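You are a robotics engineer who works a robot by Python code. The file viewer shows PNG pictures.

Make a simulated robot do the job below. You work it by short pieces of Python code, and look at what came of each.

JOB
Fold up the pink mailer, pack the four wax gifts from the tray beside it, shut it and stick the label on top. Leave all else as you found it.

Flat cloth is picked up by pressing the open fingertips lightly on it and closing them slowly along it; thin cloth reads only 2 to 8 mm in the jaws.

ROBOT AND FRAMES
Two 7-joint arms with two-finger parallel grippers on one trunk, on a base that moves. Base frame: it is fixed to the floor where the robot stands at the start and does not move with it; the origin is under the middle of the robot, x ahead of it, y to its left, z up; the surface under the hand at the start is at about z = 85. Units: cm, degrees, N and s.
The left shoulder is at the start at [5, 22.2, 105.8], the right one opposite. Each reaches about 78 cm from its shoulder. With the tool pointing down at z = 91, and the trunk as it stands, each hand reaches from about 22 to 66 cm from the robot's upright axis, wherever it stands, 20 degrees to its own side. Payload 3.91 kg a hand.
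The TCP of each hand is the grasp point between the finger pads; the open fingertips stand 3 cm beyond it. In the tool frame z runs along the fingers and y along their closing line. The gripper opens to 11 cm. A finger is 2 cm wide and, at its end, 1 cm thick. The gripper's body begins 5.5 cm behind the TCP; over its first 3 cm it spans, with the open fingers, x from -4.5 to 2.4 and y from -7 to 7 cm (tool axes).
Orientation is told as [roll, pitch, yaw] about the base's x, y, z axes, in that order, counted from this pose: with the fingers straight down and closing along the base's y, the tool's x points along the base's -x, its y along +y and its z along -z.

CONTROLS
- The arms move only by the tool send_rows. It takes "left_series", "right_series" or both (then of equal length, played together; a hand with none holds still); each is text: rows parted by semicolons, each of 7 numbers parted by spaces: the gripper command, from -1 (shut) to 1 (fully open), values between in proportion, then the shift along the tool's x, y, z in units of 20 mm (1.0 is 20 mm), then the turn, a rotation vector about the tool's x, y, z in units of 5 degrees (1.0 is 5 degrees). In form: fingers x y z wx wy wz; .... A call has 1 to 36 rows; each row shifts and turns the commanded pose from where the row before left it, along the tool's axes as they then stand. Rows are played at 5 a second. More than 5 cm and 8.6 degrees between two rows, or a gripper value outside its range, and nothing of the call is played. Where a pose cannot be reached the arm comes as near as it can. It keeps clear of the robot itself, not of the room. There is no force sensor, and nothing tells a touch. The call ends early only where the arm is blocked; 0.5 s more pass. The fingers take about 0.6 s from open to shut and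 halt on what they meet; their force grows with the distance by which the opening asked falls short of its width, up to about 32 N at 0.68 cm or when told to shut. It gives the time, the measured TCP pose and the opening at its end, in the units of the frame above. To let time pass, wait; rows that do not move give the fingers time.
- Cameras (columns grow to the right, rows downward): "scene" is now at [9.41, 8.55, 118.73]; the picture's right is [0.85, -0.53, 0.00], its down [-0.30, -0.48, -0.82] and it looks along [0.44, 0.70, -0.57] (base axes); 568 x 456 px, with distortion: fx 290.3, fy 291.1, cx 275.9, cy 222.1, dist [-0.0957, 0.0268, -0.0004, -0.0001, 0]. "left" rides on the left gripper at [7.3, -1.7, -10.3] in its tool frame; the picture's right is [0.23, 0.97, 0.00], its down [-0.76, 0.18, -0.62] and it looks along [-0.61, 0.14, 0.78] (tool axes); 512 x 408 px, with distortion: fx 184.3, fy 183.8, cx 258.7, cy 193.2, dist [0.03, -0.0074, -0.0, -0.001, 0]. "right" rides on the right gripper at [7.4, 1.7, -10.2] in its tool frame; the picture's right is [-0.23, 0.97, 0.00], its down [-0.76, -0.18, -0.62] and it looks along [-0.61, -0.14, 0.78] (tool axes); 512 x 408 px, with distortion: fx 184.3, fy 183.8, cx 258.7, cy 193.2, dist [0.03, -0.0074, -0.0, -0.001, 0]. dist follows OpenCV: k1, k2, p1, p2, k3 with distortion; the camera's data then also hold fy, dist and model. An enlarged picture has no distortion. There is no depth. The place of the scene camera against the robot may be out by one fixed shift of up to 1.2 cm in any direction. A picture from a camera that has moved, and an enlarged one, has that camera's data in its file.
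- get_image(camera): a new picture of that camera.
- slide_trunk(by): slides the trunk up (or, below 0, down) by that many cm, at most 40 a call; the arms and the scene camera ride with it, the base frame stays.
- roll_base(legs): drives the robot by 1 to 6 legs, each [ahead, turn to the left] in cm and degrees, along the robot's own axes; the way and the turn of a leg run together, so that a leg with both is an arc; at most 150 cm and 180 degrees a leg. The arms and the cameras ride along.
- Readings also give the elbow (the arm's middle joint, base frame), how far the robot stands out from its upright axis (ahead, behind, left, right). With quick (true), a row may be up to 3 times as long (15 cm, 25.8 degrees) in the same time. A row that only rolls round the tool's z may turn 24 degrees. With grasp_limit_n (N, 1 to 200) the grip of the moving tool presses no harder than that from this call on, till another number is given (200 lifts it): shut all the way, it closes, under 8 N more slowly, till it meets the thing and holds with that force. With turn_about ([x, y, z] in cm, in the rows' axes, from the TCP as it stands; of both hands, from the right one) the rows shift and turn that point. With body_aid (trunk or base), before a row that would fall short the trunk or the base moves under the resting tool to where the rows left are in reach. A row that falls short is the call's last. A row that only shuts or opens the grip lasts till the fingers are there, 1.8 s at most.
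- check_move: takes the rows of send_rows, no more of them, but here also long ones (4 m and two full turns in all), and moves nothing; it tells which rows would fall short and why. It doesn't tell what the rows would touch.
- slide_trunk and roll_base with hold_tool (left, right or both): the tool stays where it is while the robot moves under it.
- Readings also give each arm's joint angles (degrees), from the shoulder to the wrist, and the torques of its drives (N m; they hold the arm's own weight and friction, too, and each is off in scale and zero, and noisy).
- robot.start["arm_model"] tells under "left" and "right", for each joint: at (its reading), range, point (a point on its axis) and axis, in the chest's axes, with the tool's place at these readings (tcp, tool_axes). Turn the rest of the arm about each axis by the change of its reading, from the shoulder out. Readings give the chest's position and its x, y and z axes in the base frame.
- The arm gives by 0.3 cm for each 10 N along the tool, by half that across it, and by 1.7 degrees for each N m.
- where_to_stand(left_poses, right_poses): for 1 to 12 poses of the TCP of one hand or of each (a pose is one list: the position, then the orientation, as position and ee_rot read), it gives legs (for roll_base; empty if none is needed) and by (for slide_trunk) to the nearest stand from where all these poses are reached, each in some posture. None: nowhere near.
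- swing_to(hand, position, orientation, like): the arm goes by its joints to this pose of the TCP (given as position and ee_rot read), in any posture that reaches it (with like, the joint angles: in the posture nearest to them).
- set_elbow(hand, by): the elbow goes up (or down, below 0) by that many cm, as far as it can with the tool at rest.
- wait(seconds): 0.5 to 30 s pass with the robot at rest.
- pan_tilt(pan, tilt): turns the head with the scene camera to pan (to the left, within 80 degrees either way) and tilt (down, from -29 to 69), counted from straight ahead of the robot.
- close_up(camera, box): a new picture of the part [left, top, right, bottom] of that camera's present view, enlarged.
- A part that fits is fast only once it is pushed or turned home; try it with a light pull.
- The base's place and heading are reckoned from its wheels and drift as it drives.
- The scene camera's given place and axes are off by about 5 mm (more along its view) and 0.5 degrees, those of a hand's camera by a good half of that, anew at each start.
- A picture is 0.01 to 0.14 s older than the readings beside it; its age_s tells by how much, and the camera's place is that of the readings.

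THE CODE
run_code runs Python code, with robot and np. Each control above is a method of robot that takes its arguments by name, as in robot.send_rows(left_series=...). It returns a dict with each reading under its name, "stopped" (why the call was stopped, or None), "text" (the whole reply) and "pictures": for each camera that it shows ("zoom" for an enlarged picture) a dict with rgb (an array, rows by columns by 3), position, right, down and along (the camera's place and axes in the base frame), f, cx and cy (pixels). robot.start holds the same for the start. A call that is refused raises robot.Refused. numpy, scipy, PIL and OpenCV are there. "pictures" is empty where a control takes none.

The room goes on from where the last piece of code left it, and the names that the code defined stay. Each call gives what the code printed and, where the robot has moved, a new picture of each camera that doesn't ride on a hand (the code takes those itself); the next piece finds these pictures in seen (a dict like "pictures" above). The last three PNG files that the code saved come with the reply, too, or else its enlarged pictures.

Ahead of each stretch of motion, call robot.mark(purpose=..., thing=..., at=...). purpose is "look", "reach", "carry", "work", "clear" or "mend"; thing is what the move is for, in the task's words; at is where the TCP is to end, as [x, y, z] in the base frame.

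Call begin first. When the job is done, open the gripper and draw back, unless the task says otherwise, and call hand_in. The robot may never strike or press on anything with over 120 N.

Request:
begin()

```text
The code runs in /workdir/runs/start0.
t: 0.0
left_position: [32.05, 41.3, 101.91]
left_ee_rot: [0.0, -0.1, 0.0]
left_opening: 10.99
left_joint angles: [11.4, 111.5, 3.6, 111.0, 115.3, -96.2, 21.0]
left_joint torques: [4.04, 8.99, 5.36, -2.34, 0.08, 0.02, -0.16]
left_elbow: [4.72, 50.05, 116.97]
right_position: [46.52, 1.37, 107.29]
right_ee_rot: [0.0, 0.0, 0.0]
right_opening: 11.01
right_joint angles: [107.8, 3.0, -75.3, 63.3, -80.3, 111.5, -115.5]
right_joint torques: [12.96, 1.86, 5.65, -0.39, 0.07, 0.02, 0.05]
right_elbow: [32.6, -21.92, 115.49]
trunk travel left (down, up): [-30.0, 18.2]
robot x, y, heading: [-0.01, 0.12, 0.0]
stands out: [51.0, 29.3, 56.8, 29.3]
chest position: [0.02, 0.07, 105.82]
chest axes: [[1.0, 0.0, 0.0], [0.0, 1.0, 0.0], [0.0, 0.0, 1.0]]
head pan, tilt: [57.7, 34.5]
at 0 s; pictures: scene
```

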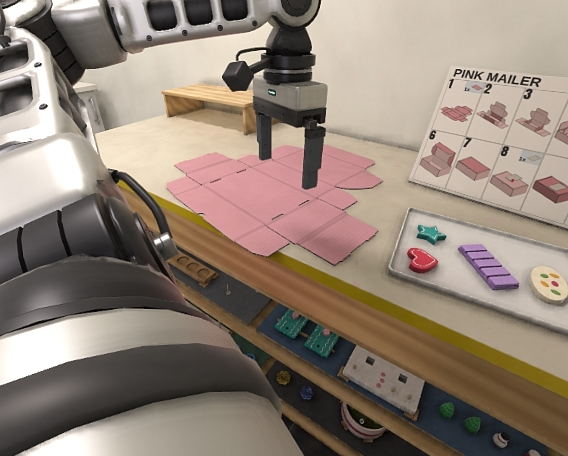

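```python
from PIL import Image
import json
print(robot.start.keys())
print(robot.start['text'])
print(robot.start['arm_model'])
def save(p,name,scale=1):
    im=Image.fromarray(p['rgb'])
    if scale!=1: im=im.resize((int(im.width*scale),int(im.height*scale)),Image.LANCZOS)
    im.save(name)
r=robot.close_up(camera='scene',box=[400,55,568,230])
save(r['pictures']['zoom'],'card.png')
print({k:v for k,v in r['pictures']['zoom'].items() if k!='rgb'}, r['pictures']['zoom']['rgb'].shape)
L0=robot.get_image(camera='left')['pictures']['left']; save(L0,'l.png',2)
R0=robot.get_image(camera='right')['pictures']['right']; save(R0,'r.png',2)
print({k:v for k,v in L0.items() if k!='rgb'})
```

```text
dict_keys(['stopped', 'text', 't', 'left_position', 'left_ee_rot', 'left_opening', 'left_joint angles', 'left_joint torques', 'left_elbow', 'right_position', 'right_ee_rot', 'right_opening', 'right_joint angles', 'right_joint torques', 'right_elbow', 'trunk travel left (down, up)', 'robot x, y, heading', 'stands out', 'chest position', 'chest axes', 'head pan, tilt', 'pictures', 'arm_model'])
t: 0.0
left_position: [32.05, 41.3, 101.91]
left_ee_rot: [0.0, -0.1, 0.0]
left_opening: 10.99
left_joint angles: [11.4, 111.5, 3.6, 111.0, 115.3, -96.2, 21.0]
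left_joint torques: [4.04, 8.99, 5.36, -2.34, 0.08, 0.02, -0.16]
left_elbow: [4.72, 50.05, 116.97]
right_position: [46.52, 1.37, 107.29]
right_ee_rot: [0.0, 0.0, 0.0]
right_opening: 11.01
right_joint angles: [107.8, 3.0, -75.3, 63.3, -80.3, 111.5, -115.5]
right_joint torques: [12.96, 1.86, 5.65, -0.39, 0.07, 0.02, 0.05]
right_elbow: [32.6, -21.92, 115.49]
trunk travel left (down, up): [-30.0, 18.2]
robot x, y, heading: [-0.01, 0.12, 0.0]
stands out: [51.0, 29.3, 56.8, 29.3]
chest position: [0.02, 0.07, 105.82]
chest axes: [[1.0, 0.0, 0.0], [0.0, 1.0, 0.0], [0.0, 0.0, 1.0]]
head pan, tilt: [57.7, 34.5]
{'left': {'at': [11.37, 111.46, 3.58, 111.03, 115.3, -96.19, 20.96], 'range': [[-66.0, 170.0], [-23.0, 147.0], [-147.0, 147.0], [2.0, 144.0], [-164.0, 164.0], [-115.0, 115.0], [-172.0, 172.0]], 'point': [[5.0, 15.78, 0.0], [5.0, 22.22, 0.0], [4.36, 30.53, 3.2], [4.79, 49.88, 11.18], [13.9, 48.32, 13.03], [32.09, 41.37, 15.15], [32.09, 41.37, 9.65]], 'axis': [[0.0, -1.0, 0.0], [0.9804, 0.0, 0.1972], [0.0721, -0.9307, -0.3586], [0.2444, 0.3651, -0.8983], [-0.9285, 0.3553, -0.1083], [-0.3572, -0.934, -0.0011], [-0.0009, -0.0009, 1.0]], 'slides': [False, False, False, False, False, False, False], 'tcp': [32.1, 41.38, -3.85], 'tool_axes': [[-1.0, -0.0004, -0.0009], [-0.0004, 1.0, 0.0009], [0.0009, 0.0009, -1.0]]}, 'right': {'at': [107.79, 2.95, -75.33, 63.29, -80.26, 111.46, -115.52], 'range': [[-66.0, 170.0], [-23.0, 147.0], [-147.0, 147.0], [2.0, 144.0], [-164.0, 164.0], [-115.0, 115.0], [-172.0, 172.0]], 'point': [[5.0, -15.78, 0.0], [5.0, -22.22, 0.0], [13.49, -22.68, 2.72], [33.24, -21.83, 9.59], [38.66, -15.05, 13.28], [46.51, 1.4, 20.45], [46.51, 1.4, 14.95]], 'axis': [[0.0, -1.0, 0.0], [0.3055, 0.0, -0.9522], [0.9509, -0.0515, 0.3051], [-0.3079, -0.2529, 0.9172], [0.4007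, 0.8399, 0.3661], [-0.9026, 0.4306, 0.0001], [0.0, 0.0004, -1.0]], 'slides': [False, False, False, False, False, False, False], 'tcp': [46.51, 1.41, 1.45], 'tool_axes': [[-1.0, -0.0003, 0.0], [-0.0003, 1.0, 0.0004], [0.0, 0.0004, -1.0]]}}
{'position': array([  9.41,   8.55, 118.73]), 'right': array([ 0.8451, -0.5345,  0.    ]), 'down': array([-0.3027, -0.4786, -0.8242]), 'along': array([ 0.4406,  0.6965, -0.5663]), 'f': 690.9, 'cx': -202.5, 'cy': 432.4, 'age_s': 0.029} (453, 568, 3)
{'position': array([ 24.78,  39.61, 112.26]), 'right': array([-0.228 ,  0.9736,  0.0019]), 'down': array([0.761 , 0.177 , 0.6241]), 'along': array([ 0.6073,  0.1438, -0.7813]), 'f': 184.3, 'cx': 258.7, 'cy': 193.2, 'fy': 183.8, 'dist': array([ 0.03  , -0.0074, -0.    , -0.001 ,  0.    ]), 'model': 'radial', 'age_s': 0.032}
at 0 s; pictures: card.png, l.png, r.png
```

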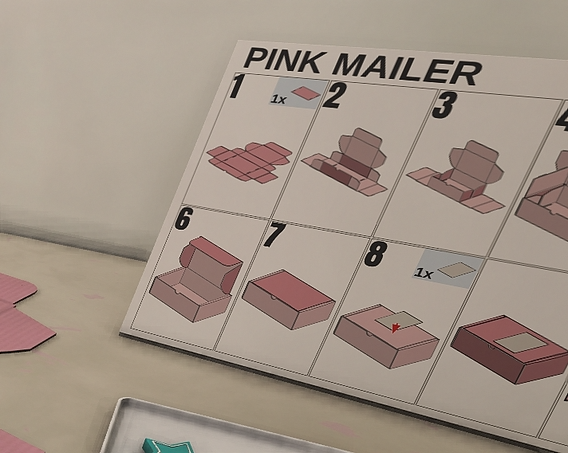

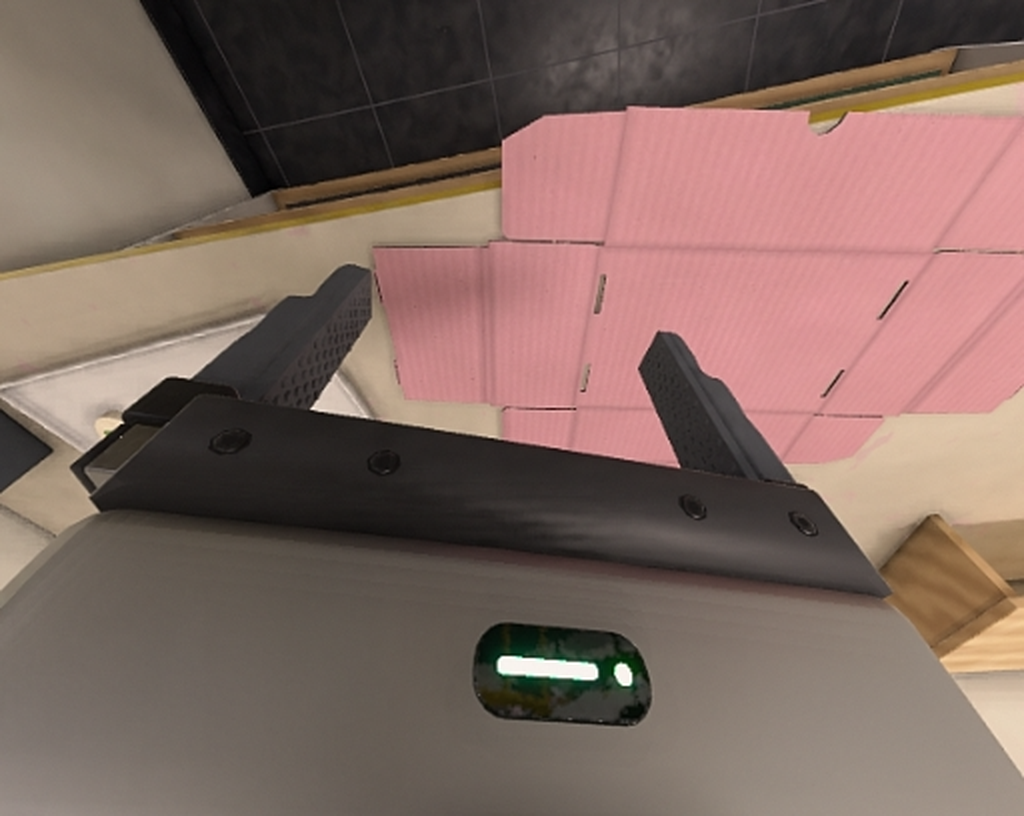

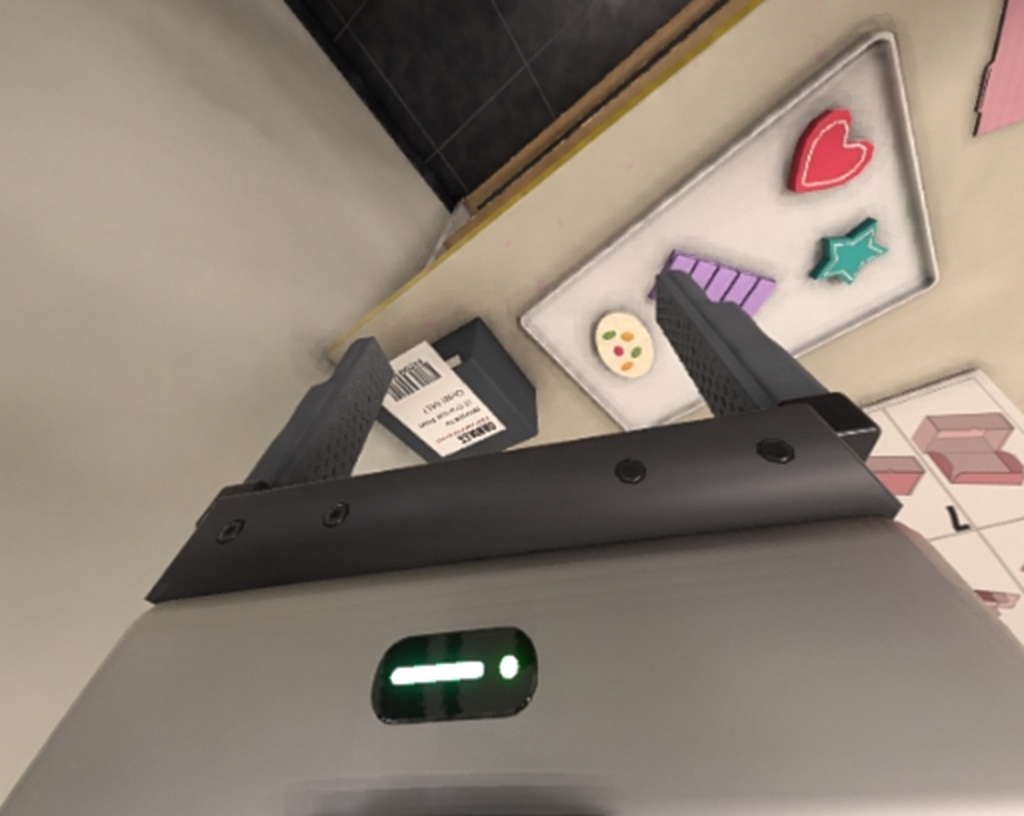

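```python
import cv2
S0=robot.get_image(camera='scene')['pictures']['scene']
print({k:v for k,v in S0.items() if k!='rgb'})
r=robot.close_up(camera='scene',box=[150,125,400,285]); Z0=r['pictures']['zoom']; save(Z0,'blank.png',2)
robot.mark(purpose='look',thing='instruction card, tray and label',at=[32.05,41.3,101.9])
r=robot.pan_tilt(pan=8,tilt=28)
print(r['text'])
S1=robot.get_image(camera='scene')['pictures']['scene']
save(S1,'s1.png',2)
```

```text
{'position': array([  9.41,   8.55, 118.73]), 'right': array([ 0.8451, -0.5345,  0.    ]), 'down': array([-0.3027, -0.4786, -0.8242]), 'along': array([ 0.4406,  0.6965, -0.5663]), 'f': 290.3, 'cx': 275.9, 'cy': 222.1, 'fy': 291.1, 'dist': array([-0.0957,  0.0268, -0.0004, -0.0001,  0.    ]), 'model': 'radial', 'age_s': 0.029}
t: 1.6
left_position: [32.05, 41.3, 101.91]
left_ee_rot: [0.1, -0.1, 0.0]
left_opening: 10.99
left_joint angles: [11.4, 111.5, 3.6, 111.0, 115.3, -96.2, 21.0]
left_joint torques: [4.08, 9.07, 5.46, -1.91, 0.12, 0.01, -0.15]
left_elbow: [4.72, 50.05, 116.97]
right_position: [46.52, 1.37, 107.29]
right_ee_rot: [0.0, 0.0, 0.0]
right_opening: 11.01
right_joint angles: [107.8, 3.0, -75.3, 63.3, -80.3, 111.5, -115.5]
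right_joint torques: [13.03, 1.95, 5.74, -0.27, 0.1, -0.02, 0.06]
right_elbow: [32.6, -21.92, 115.49]
trunk travel left (down, up): [-30.0, 18.2]
robot x, y, heading: [-0.01, 0.12, 0.0]
stands out: [51.0, 29.3, 56.8, 29.3]
chest position: [0.02, 0.07, 105.82]
chest axes: [[1.0, 0.0, 0.0], [0.0, 1.0, 0.0], [0.0, 0.0, 1.0]]
head pan, tilt: [8.1, 28.1]
at 2 s; pictures: scene, blank.png, s1.png
```

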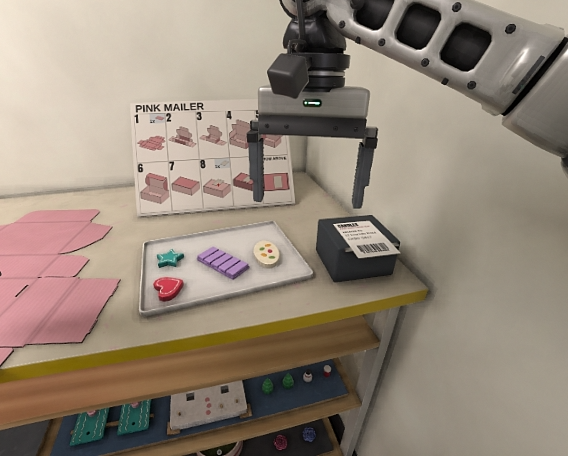

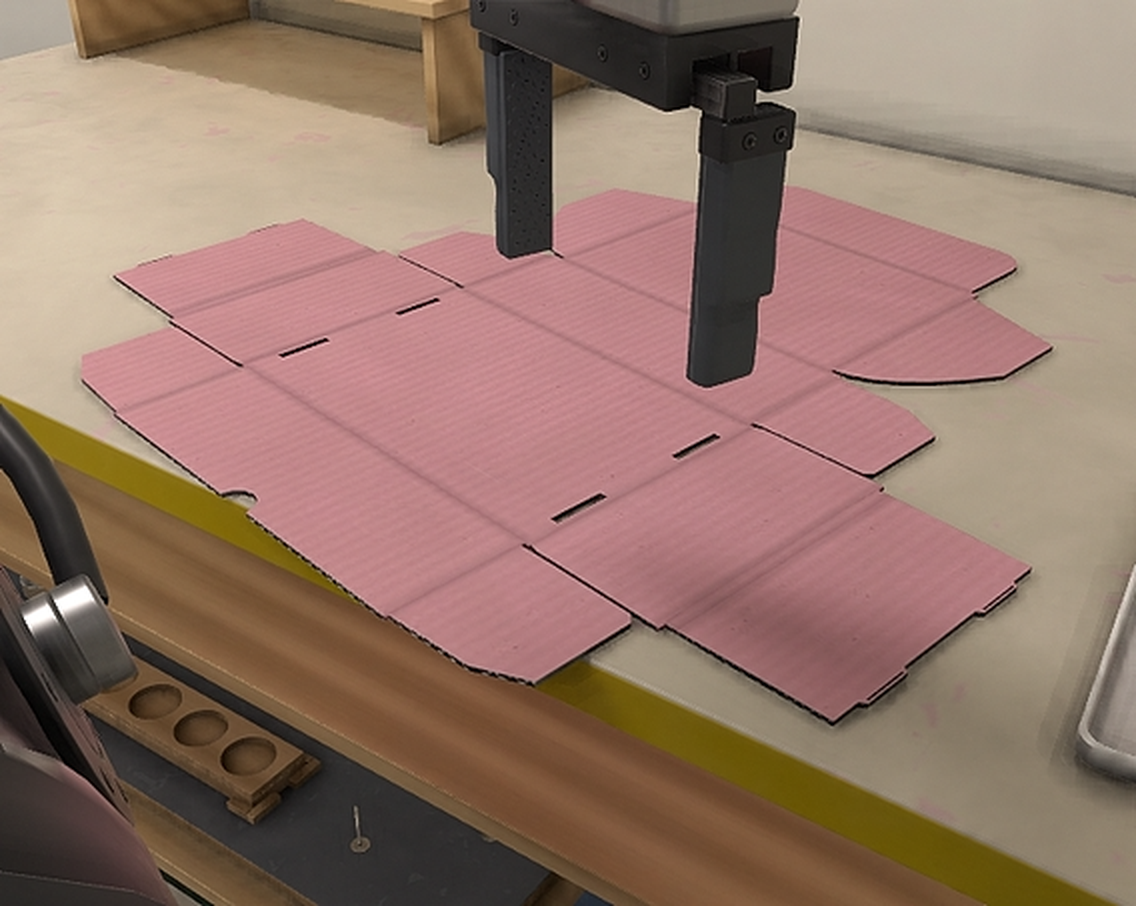

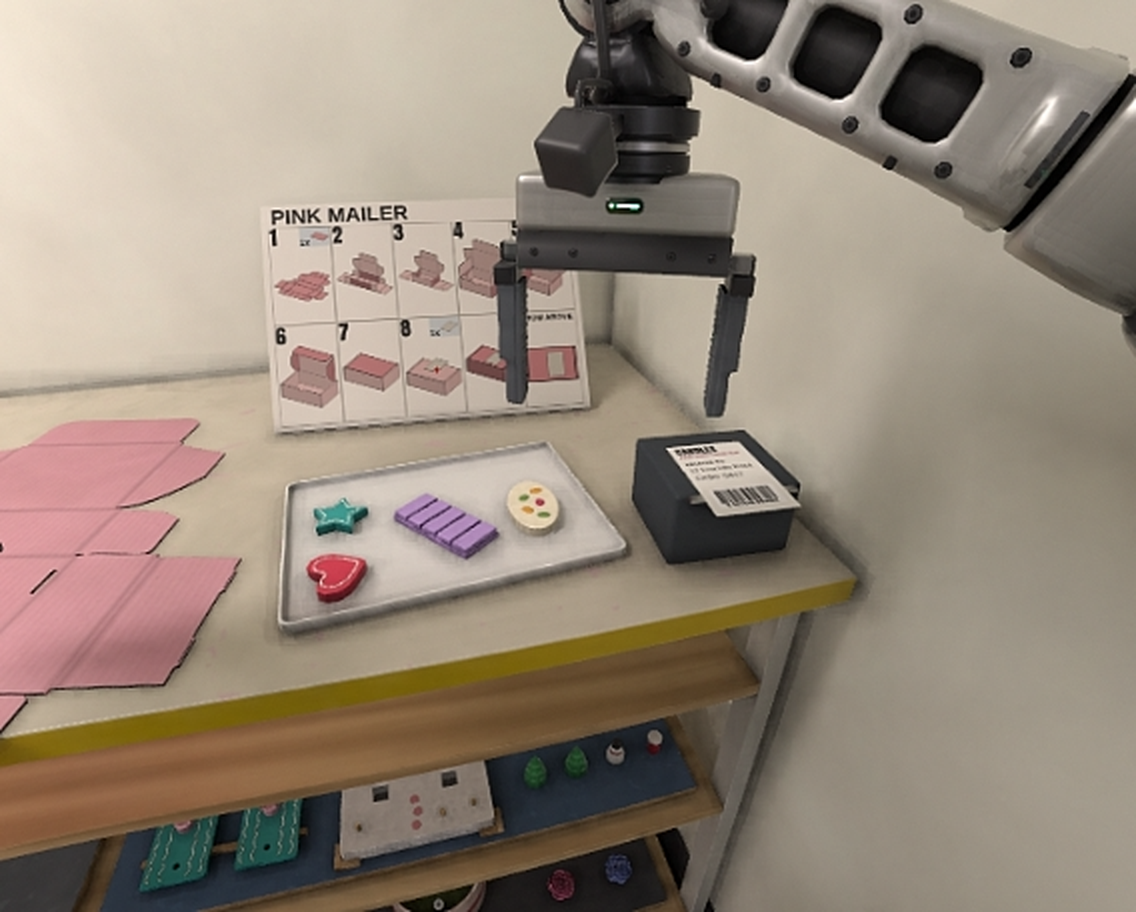

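```python
r=robot.close_up(camera='scene',box=[130,100,215,165]); save(r['pictures']['zoom'],'c1.png',2)
r=robot.close_up(camera='scene',box=[210,100,295,165]); save(r['pictures']['zoom'],'c2.png',2)
r=robot.close_up(camera='scene',box=[130,150,215,215]); save(r['pictures']['zoom'],'c3.png',2)
```

```text
at 2 s; pictures: c1.png, c2.png, c3.png
```

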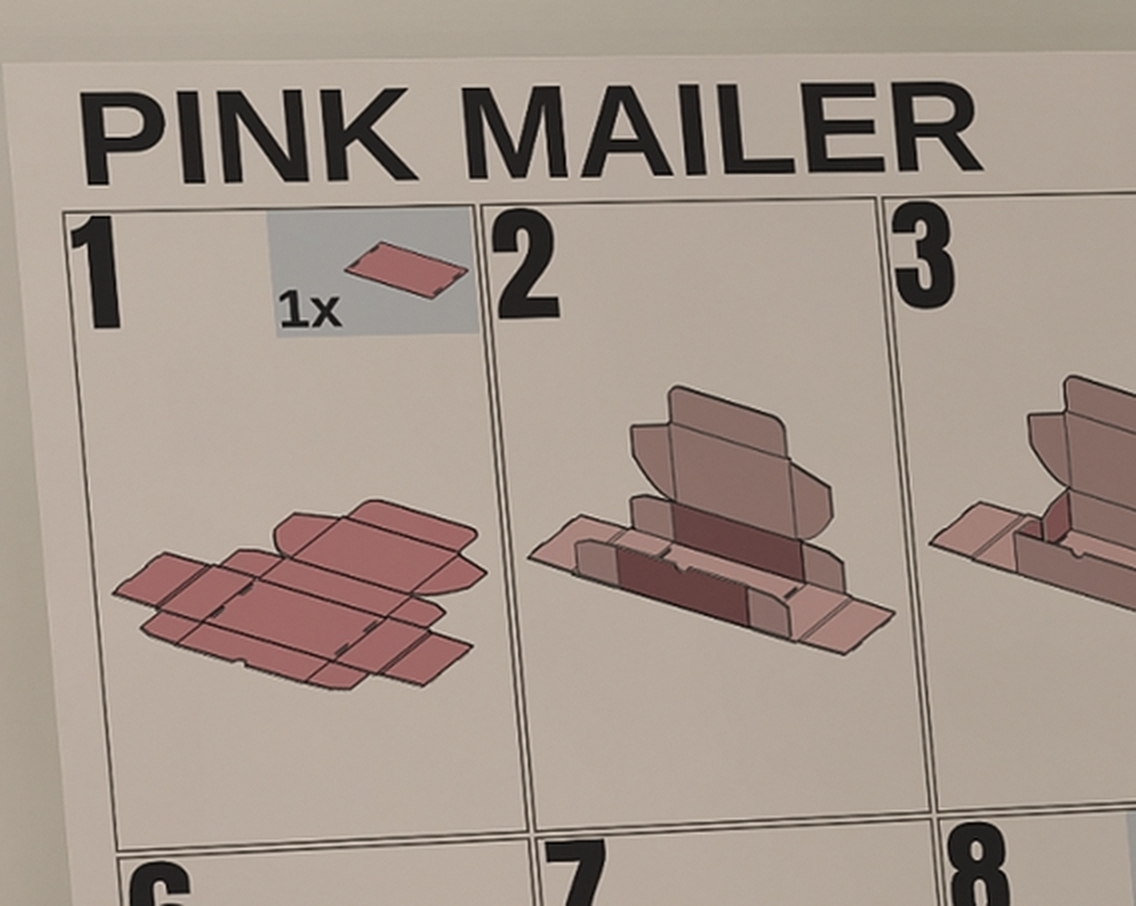

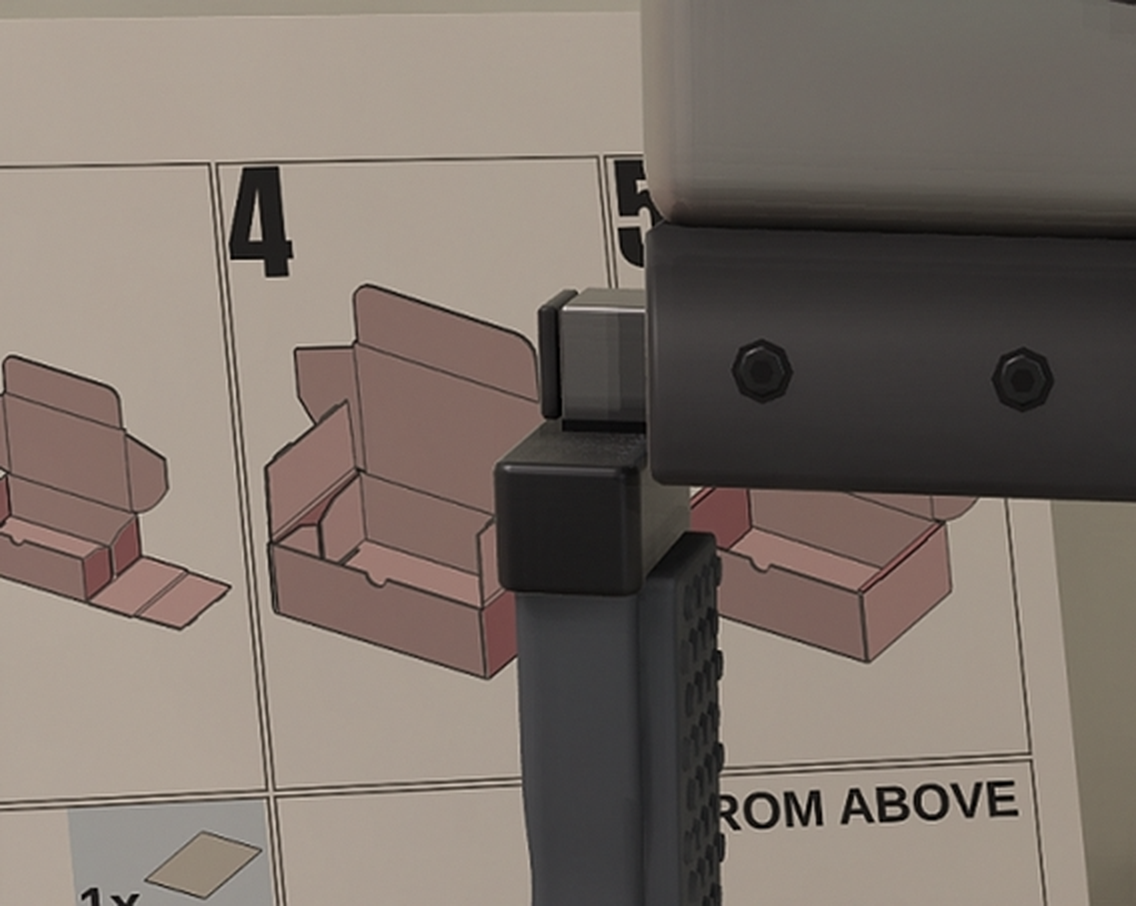

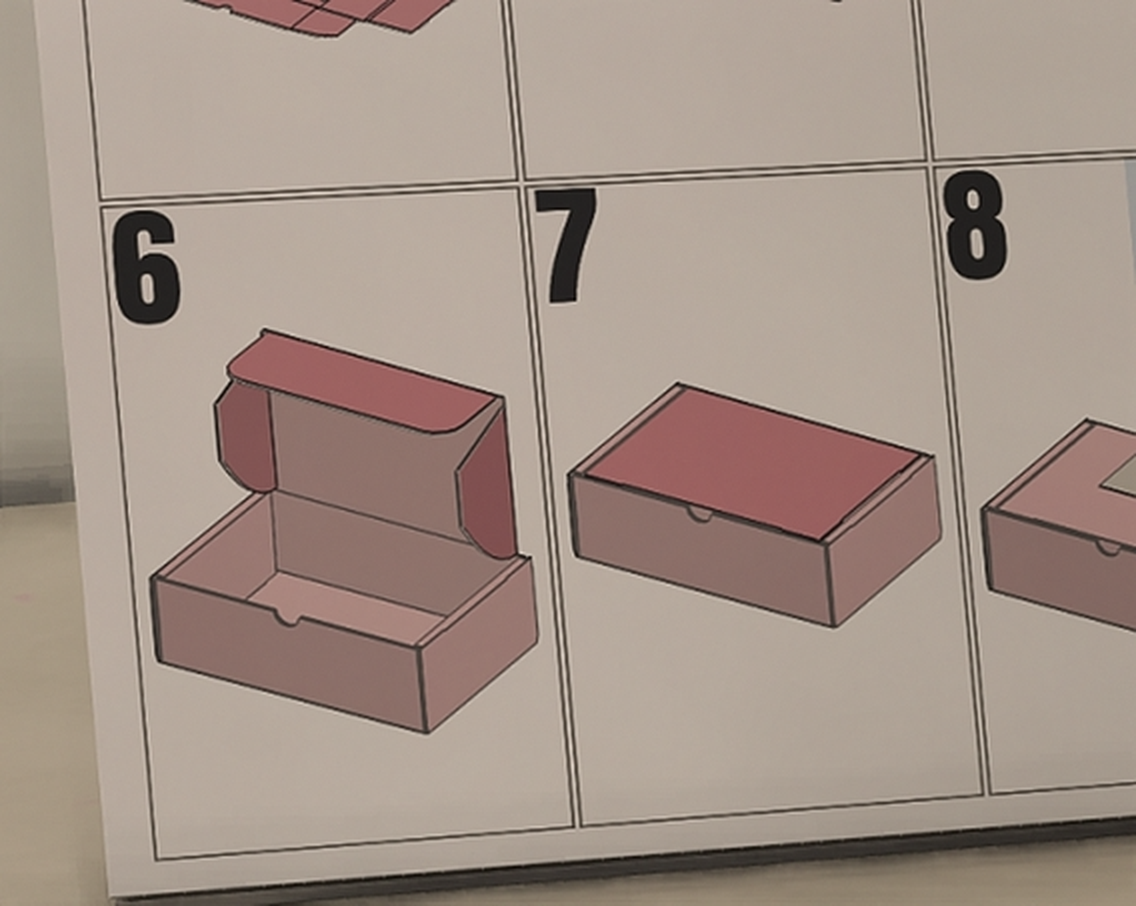

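```python
r=robot.close_up(camera='scene',box=[210,145,300,215]); save(r['pictures']['zoom'],'c4.png',2)
r=robot.close_up(camera='scene',box=[305,205,410,290]); ZL=r['pictures']['zoom']; save(ZL,'lab.png',2)
r=robot.close_up(camera='scene',box=[130,205,325,325]); ZT=r['pictures']['zoom']; save(ZT,'tray.png',2)
```

```text
at 2 s; pictures: c4.png, lab.png, tray.png
```

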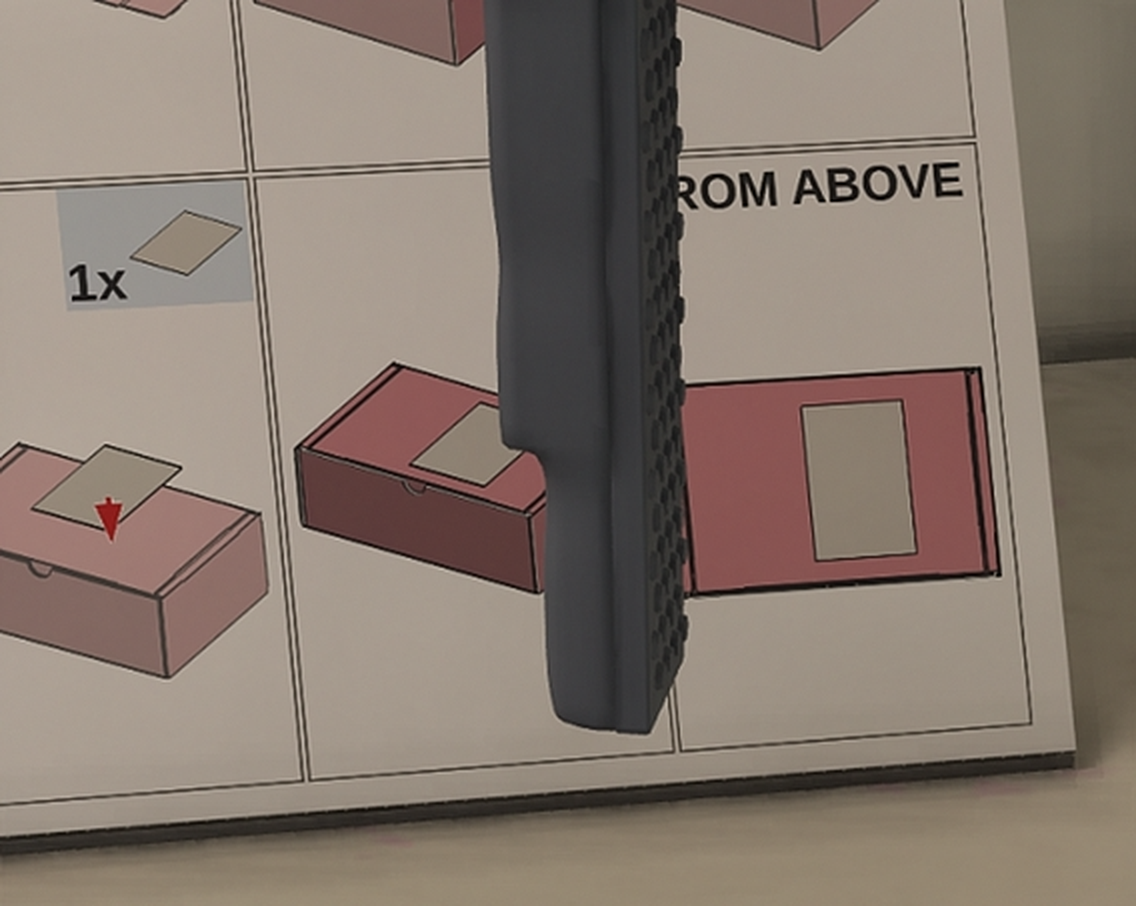

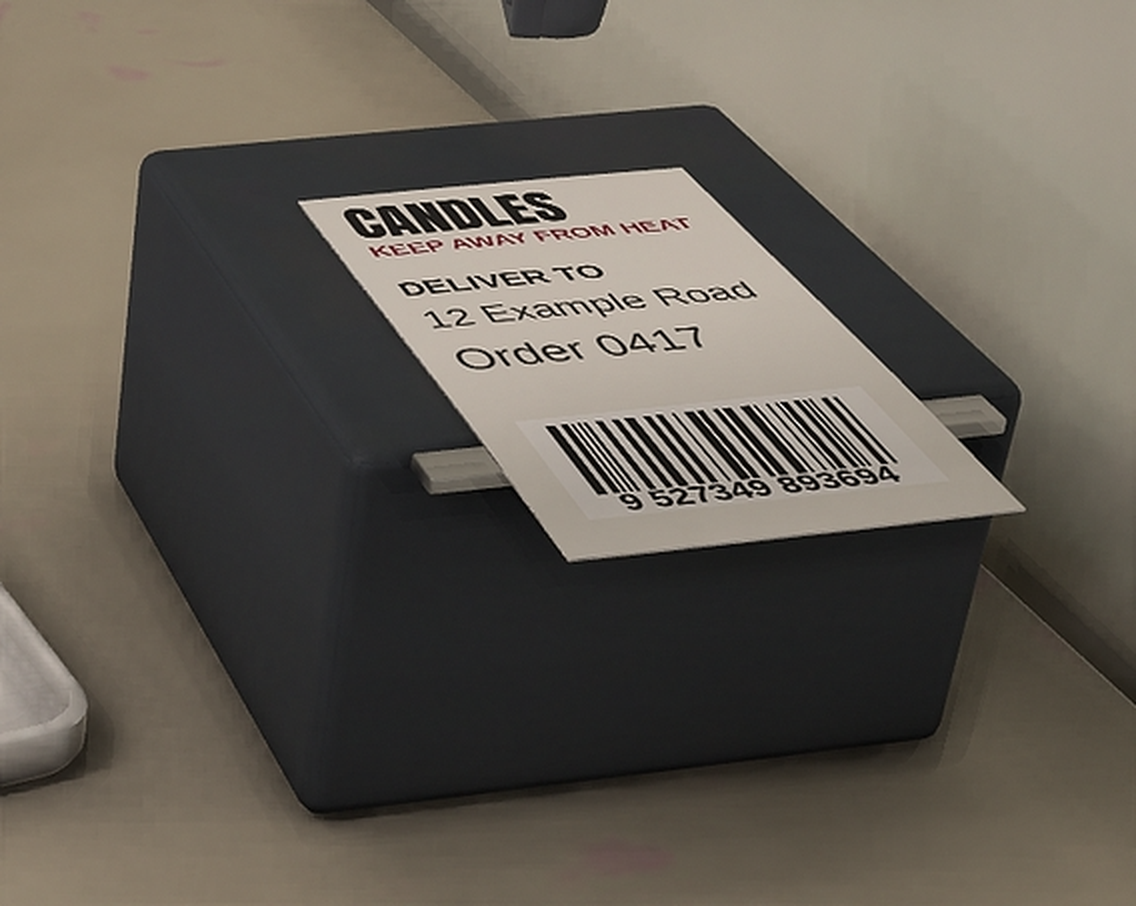

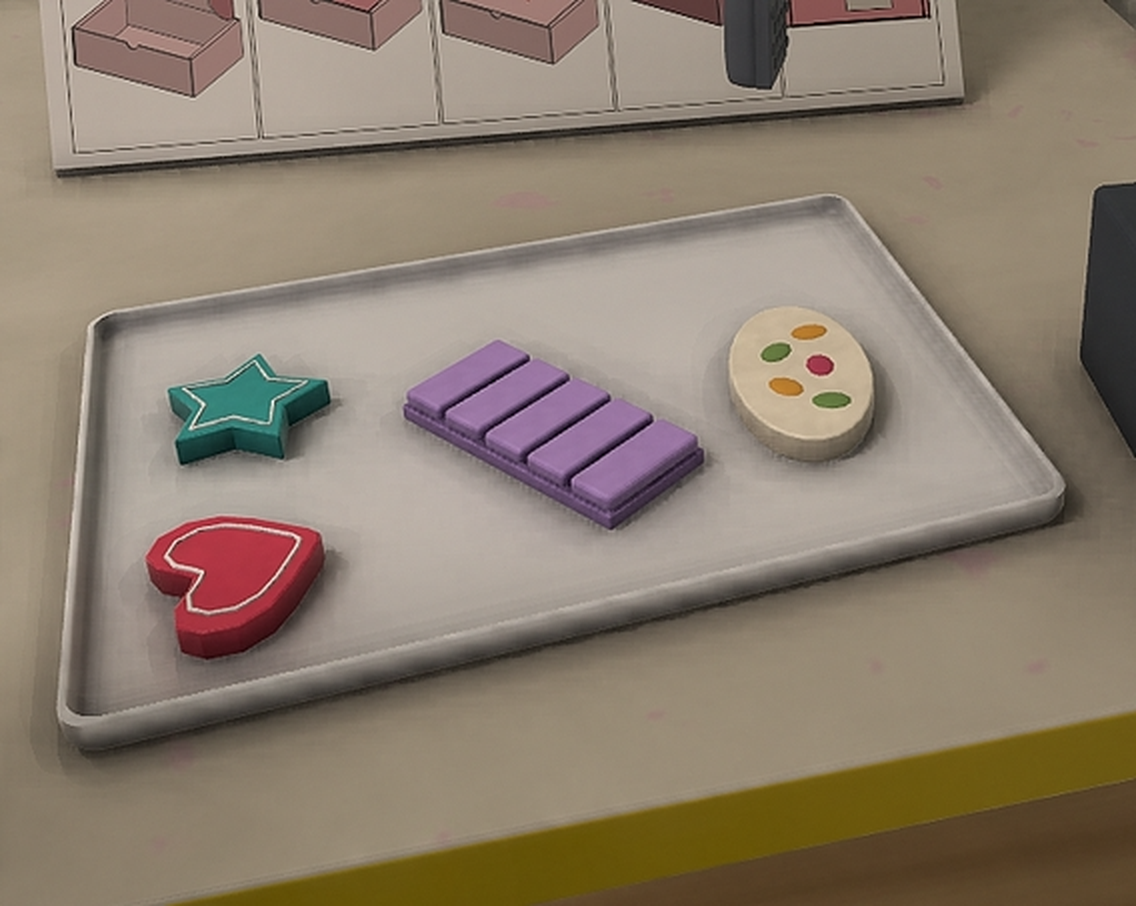

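```python
from scipy.spatial.transform import Rotation as Rot
def camK(p):
    fy=p.get('fy',p['f'])
    K=np.array([[p['f'],0,p['cx']],[0,fy,p['cy']],[0,0,1.]])
    d=np.array(p.get('dist',np.zeros(5)),float)
    Rm=np.array([p['right'],p['down'],p['along']],float)
    return K,d,Rm,np.array(p['position'],float)
def ray(p,u,v):
    K,d,Rm,c=camK(p)
    xy=cv2.undistortPointsIter(np.array([[[u,v]]],float),K,d,None,None,(cv2.TERM_CRITERIA_COUNT|cv2.TERM_CRITERIA_EPS,50,1e-9))[0,0]
    r=Rm.T@np.array([xy[0],xy[1],1]); return c,r/np.linalg.norm(r)
def onz(p,u,v,z):
    c,r=ray(p,u,v); return c+r*(z-c[2])/r[2]
def proj(p,P):
    K,d,Rm,c=camK(p)
    P=np.atleast_2d(np.array(P,float)); q=(P-c)@Rm.T
    x=q[:,0]/q[:,2]; y=q[:,1]/q[:,2]; r2=x*x+y*y
    k=1+d[0]*r2+d[1]*r2**2+d[4]*r2**3
    xd=x*k+2*d[2]*x*y+d[3]*(r2+2*x*x); yd=y*k+d[2]*(r2+2*y*y)+2*d[3]*x*y
    uv=np.stack([K[0,0]*xd+K[0,2],K[1,1]*yd+K[1,2]],1)
    uv[(q[:,2]<=0)|(r2>5)]=-1e4
    return uv
def tri(*obs):
    A=np.zeros((3,3));b=np.zeros(3);rs=[]
    for p,u,v in obs:
        c,r=ray(p,u,v);M=np.eye(3)-np.outer(r,r);A+=M;b+=M@c;rs.append((c,M))
    X=np.linalg.solve(A,b);return X,[float(np.linalg.norm(M@(X-c))) for c,M in rs]
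def ortho(p,z,x0,x1,y0,y1,s=12,grid=5):
    # up = +x, right = -y
    H=int((x1-x0)*s);W=int((y1-y0)*s)
    jj,ii=np.meshgrid(np.arange(W),np.arange(H))
    P=np.stack([x1-ii/s,y1-jj/s,np.full(ii.shape,z,float)],-1).reshape(-1,3)
    uv=proj(p,P).reshape(H,W,2).astype(np.float32)
    im=cv2.remap(p['rgb'],uv[...,0],uv[...,1],cv2.INTER_CUBIC)
    im=np.ascontiguousarray(im)
    if grid:
        for x in np.arange(np.ceil(x0/grid)*grid,x1,grid):
            i=int((x1-x)*s);cv2.line(im,(0,i),(10,i),(255,255,0),1);cv2.putText(im,'%g'%x,(12,i+4),0,0.4,(255,255,0),1)
            for y in np.arange(np.ceil(y0/grid)*grid,y1,grid):
                cv2.circle(im,(int((y1-y)*s),i),1,(0,0,255),-1)
        for y in np.arange(np.ceil(y0/grid)*grid,y1,grid):
            j=int((y1-y)*s);cv2.line(im,(j,0),(j,10),(255,255,0),1);cv2.putText(im,'%g'%y,(j-8,22),0,0.4,(255,255,0),1)
    return im
np.set_printoptions(precision=2,suppress=True,linewidth=160)
# corresponding points: Z0 (x2) and left cam (x2)
pairs={'FR':((524,545),(603,245)),'BR':((753,425),(576,408)),'FL':((243,366),(935,251)),'innerR_front':((835,720),(374,247)),'innerR_back':((1031,568),(405,399))}
for k,(a,b) in pairs.items():
    print(k,tri((Z0,(a[0]-.5)/2,(a[1]-.5)/2),(L0,(b[0]-.5)/2,(b[1]-.5)/2)))
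Image.fromarray(ortho(Z0,85.3,15,85,10,90)).save('o1.png')
Image.fromarray(ortho(L0,85.3,15,85,10,90)).save('o2.png')
Image.fromarray(ortho(S1,85.0,25,100,-35,50)).save('o3.png')
```

```text
FR (array([31.11, 46.74, 87.88]), [0.061155384500415216, 0.061155384500409644])
BR (array([45.53, 49.76, 87.59]), [0.3165942400537953, 0.3165942400537691])
FL (array([26.6 , 66.81, 88.73]), [0.10215462283363234, 0.10215462283361373])
innerR_front (array([35.06, 32.15, 87.35]), [0.27902791331674703, 0.2790279133167456])
innerR_back (array([48.14, 34.68, 87.29]), [0.2597490872908398, 0.2597490872908242])
at 2 s; pictures: o1.png, o2.png, o3.png
```

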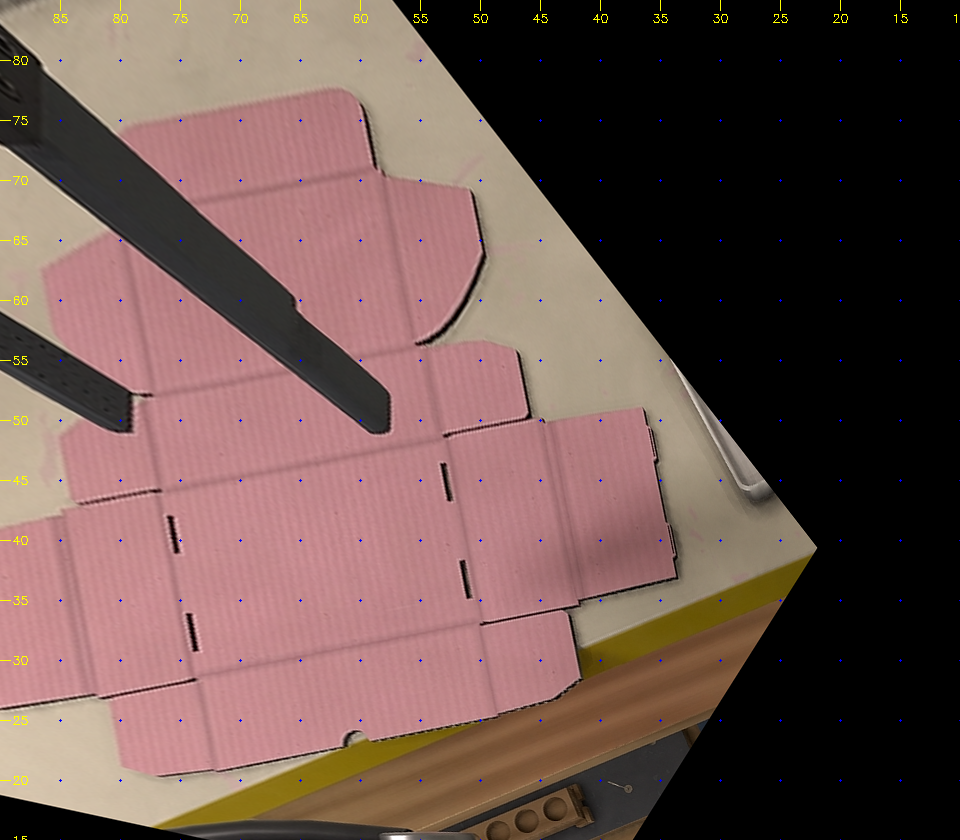

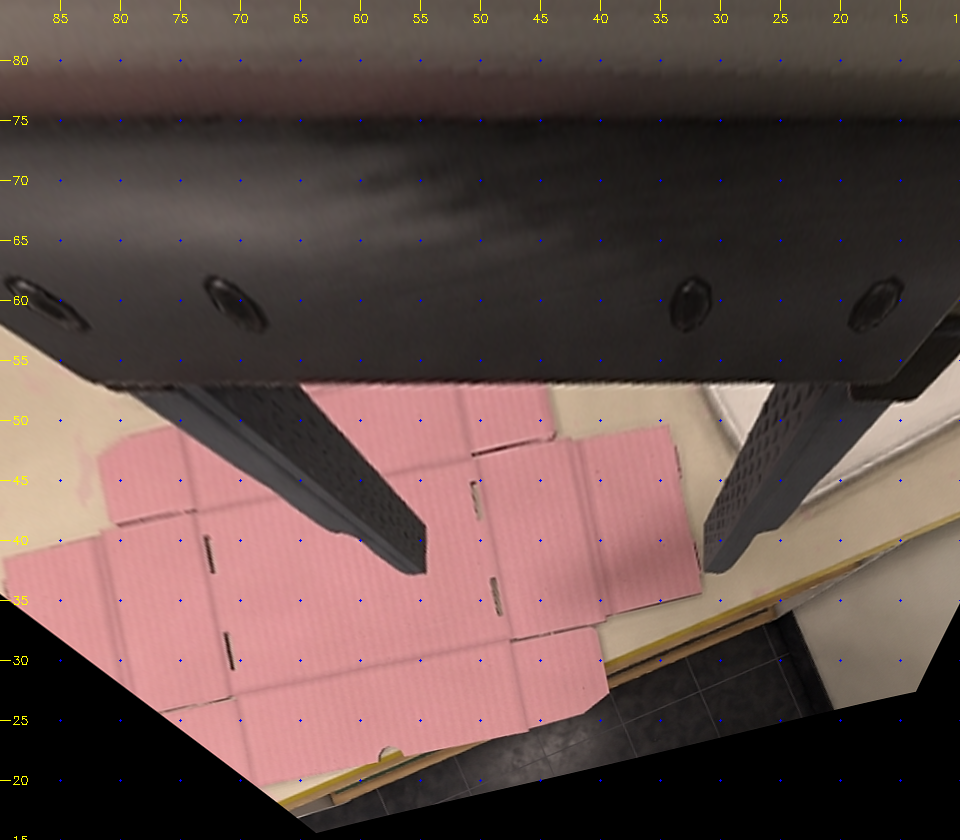

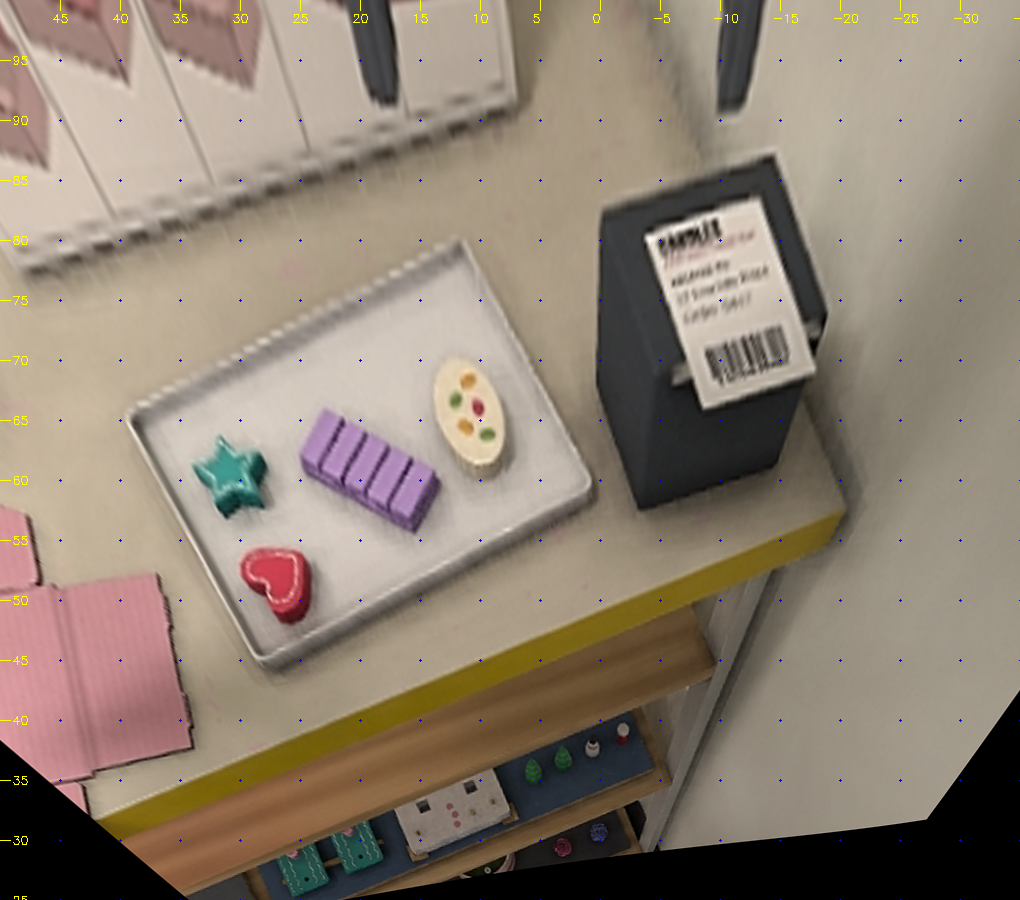

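```python
def zoom(cam,box,name=None,scale=2):
    p=robot.close_up(camera=cam,box=[int(b) for b in box])['pictures']['zoom']
    if name: save(p,name,scale)
    return p
ZA=zoom('scene',[20,260,140,360],'za.png')
ZB=zoom('left',[110,100,270,225],'zb.png')
ZC=zoom('right',[400,0,512,90],'zc.png')
print(ZA['rgb'].shape,ZB['rgb'].shape,ZC['rgb'].shape)
```

```text
(453, 568, 3) (410, 512, 3) (410, 512, 3)
at 2 s; pictures: za.png, zb.png, zc.png
```

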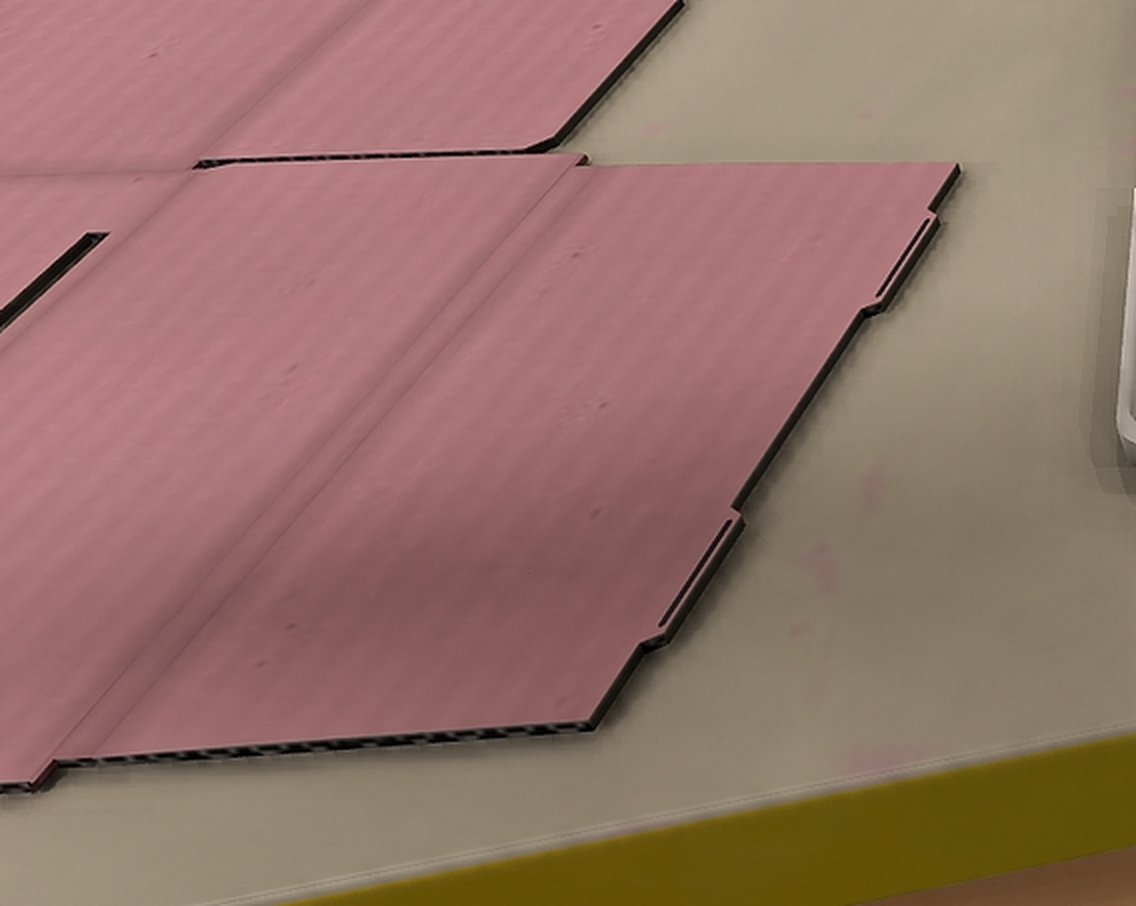

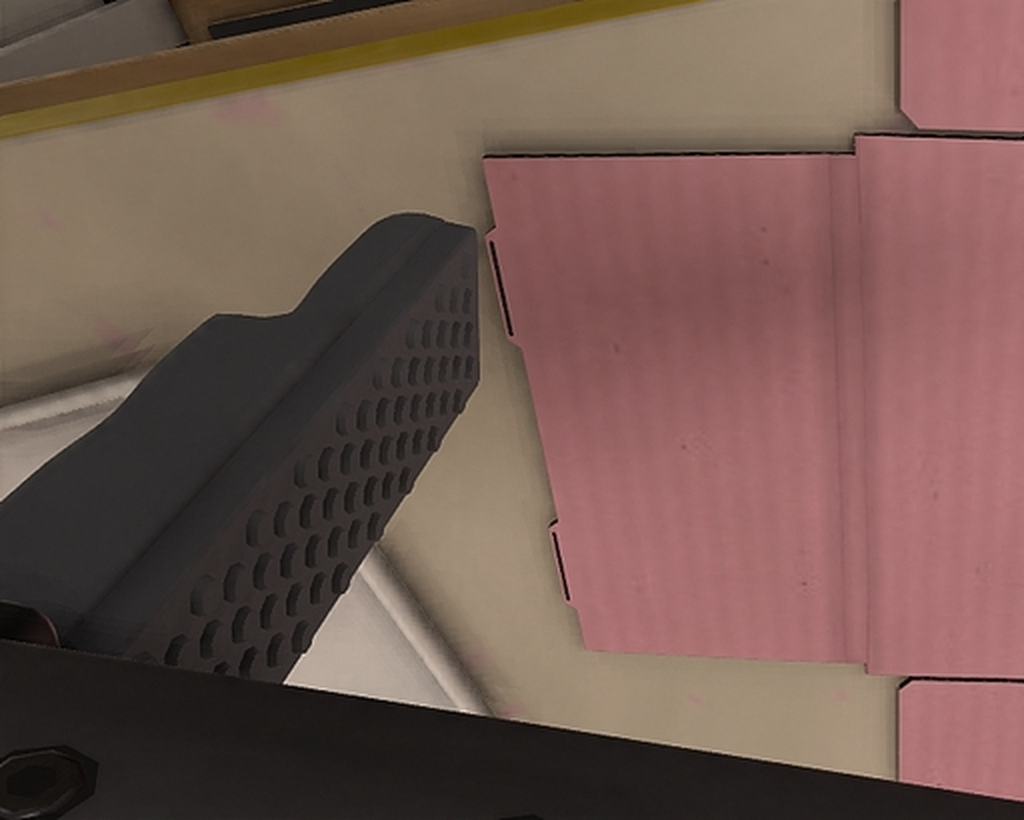

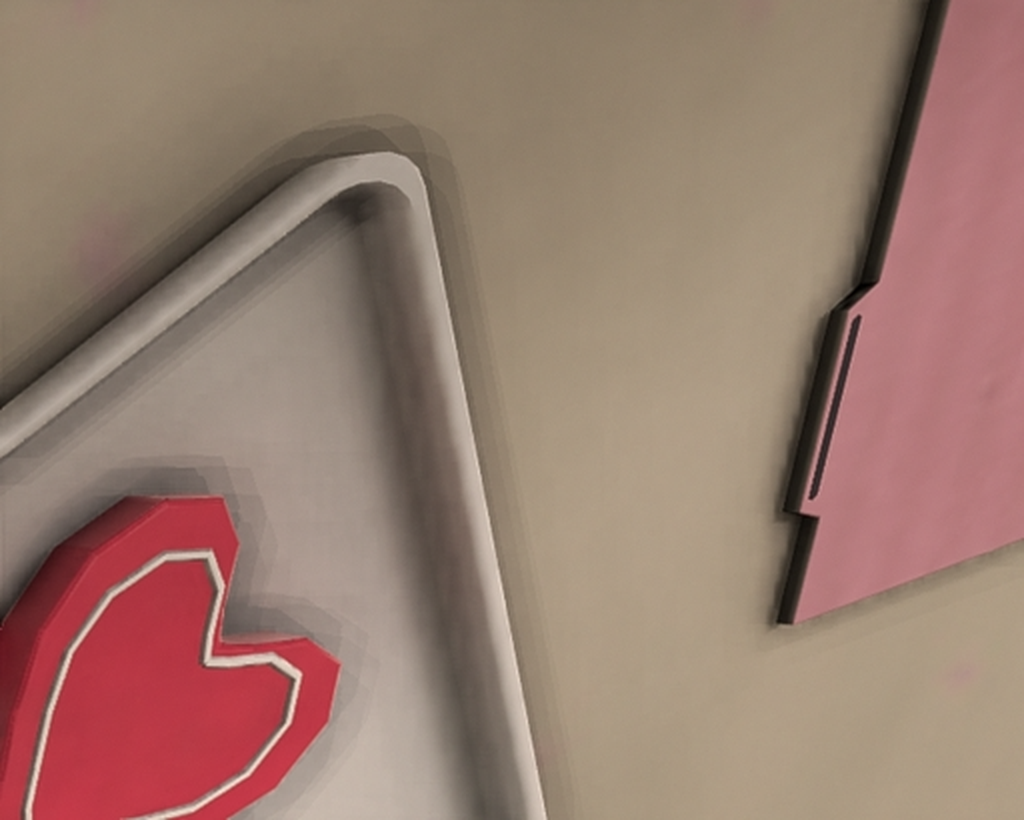

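```python
def h(u,v,s=2): return ((u+.5)/s-.5,(v+.5)/s-.5)
for a,b,c in [((957,163),(585,650),(795,623)),((927,220),(568,600),(813,497)),((878,295),(554,532),(857,317))]:
    X,e=tri((ZB,*h(*b)),(ZC,*h(*c)))
    print('LR',X,e,' scene on that z',onz(ZA,*h(*a),X[2]), 'all',tri((ZA,*h(*a)),(ZB,*h(*b)),(ZC,*h(*c))))
# right fingers in scene
ZF=zoom('scene',[240,130,380,220],'zf.png')
def Rtool(e):
    return Rot.from_euler('xyz',e,degrees=True).as_matrix()@np.diag([-1.,1,-1])
Pr=np.array([46.52,1.37,107.29]);Rr=Rtool([0,0,0])
im=cv2.resize(ZF['rgb'],None,fx=2,fy=2,interpolation=cv2.INTER_CUBIC)
for sx in(-1,1):
    for y in (5.5,-5.5,6.5,-6.5):
        uv=proj(ZF,Pr+Rr@np.array([sx,y,3]))[0]*2+.5
        cv2.circle(im,(int(uv[0]),int(uv[1])),2,(0,255,0),-1)
Image.fromarray(im).save('zf.png')
```

```text
LR [49.49 34.41 85.44] [0.08458359827436364, 0.0845835982743438]  scene on that z [51.72 36.45 85.44] all (array([49.41, 34.4 , 86.33]), [0.9903649764649952, 0.48908031483373415, 0.680358663419544])
LR [47.71 33.86 85.43] [0.08151944522042398, 0.08151944522044498]  scene on that z [49.89 35.92 85.43] all (array([47.65, 33.86, 86.34]), [0.9938961655132048, 0.4925986619633891, 0.6942201059163274])
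LR [45.44 33.41 85.4 ] [0.06669394604611287, 0.06669394604611031]  scene on that z [47.64 35.48 85.4 ] all (array([45.42, 33.41, 86.35]), [1.019518846134054, 0.5297126699958422, 0.7041253131458524])
at 2 s; pictures: zf.png
```

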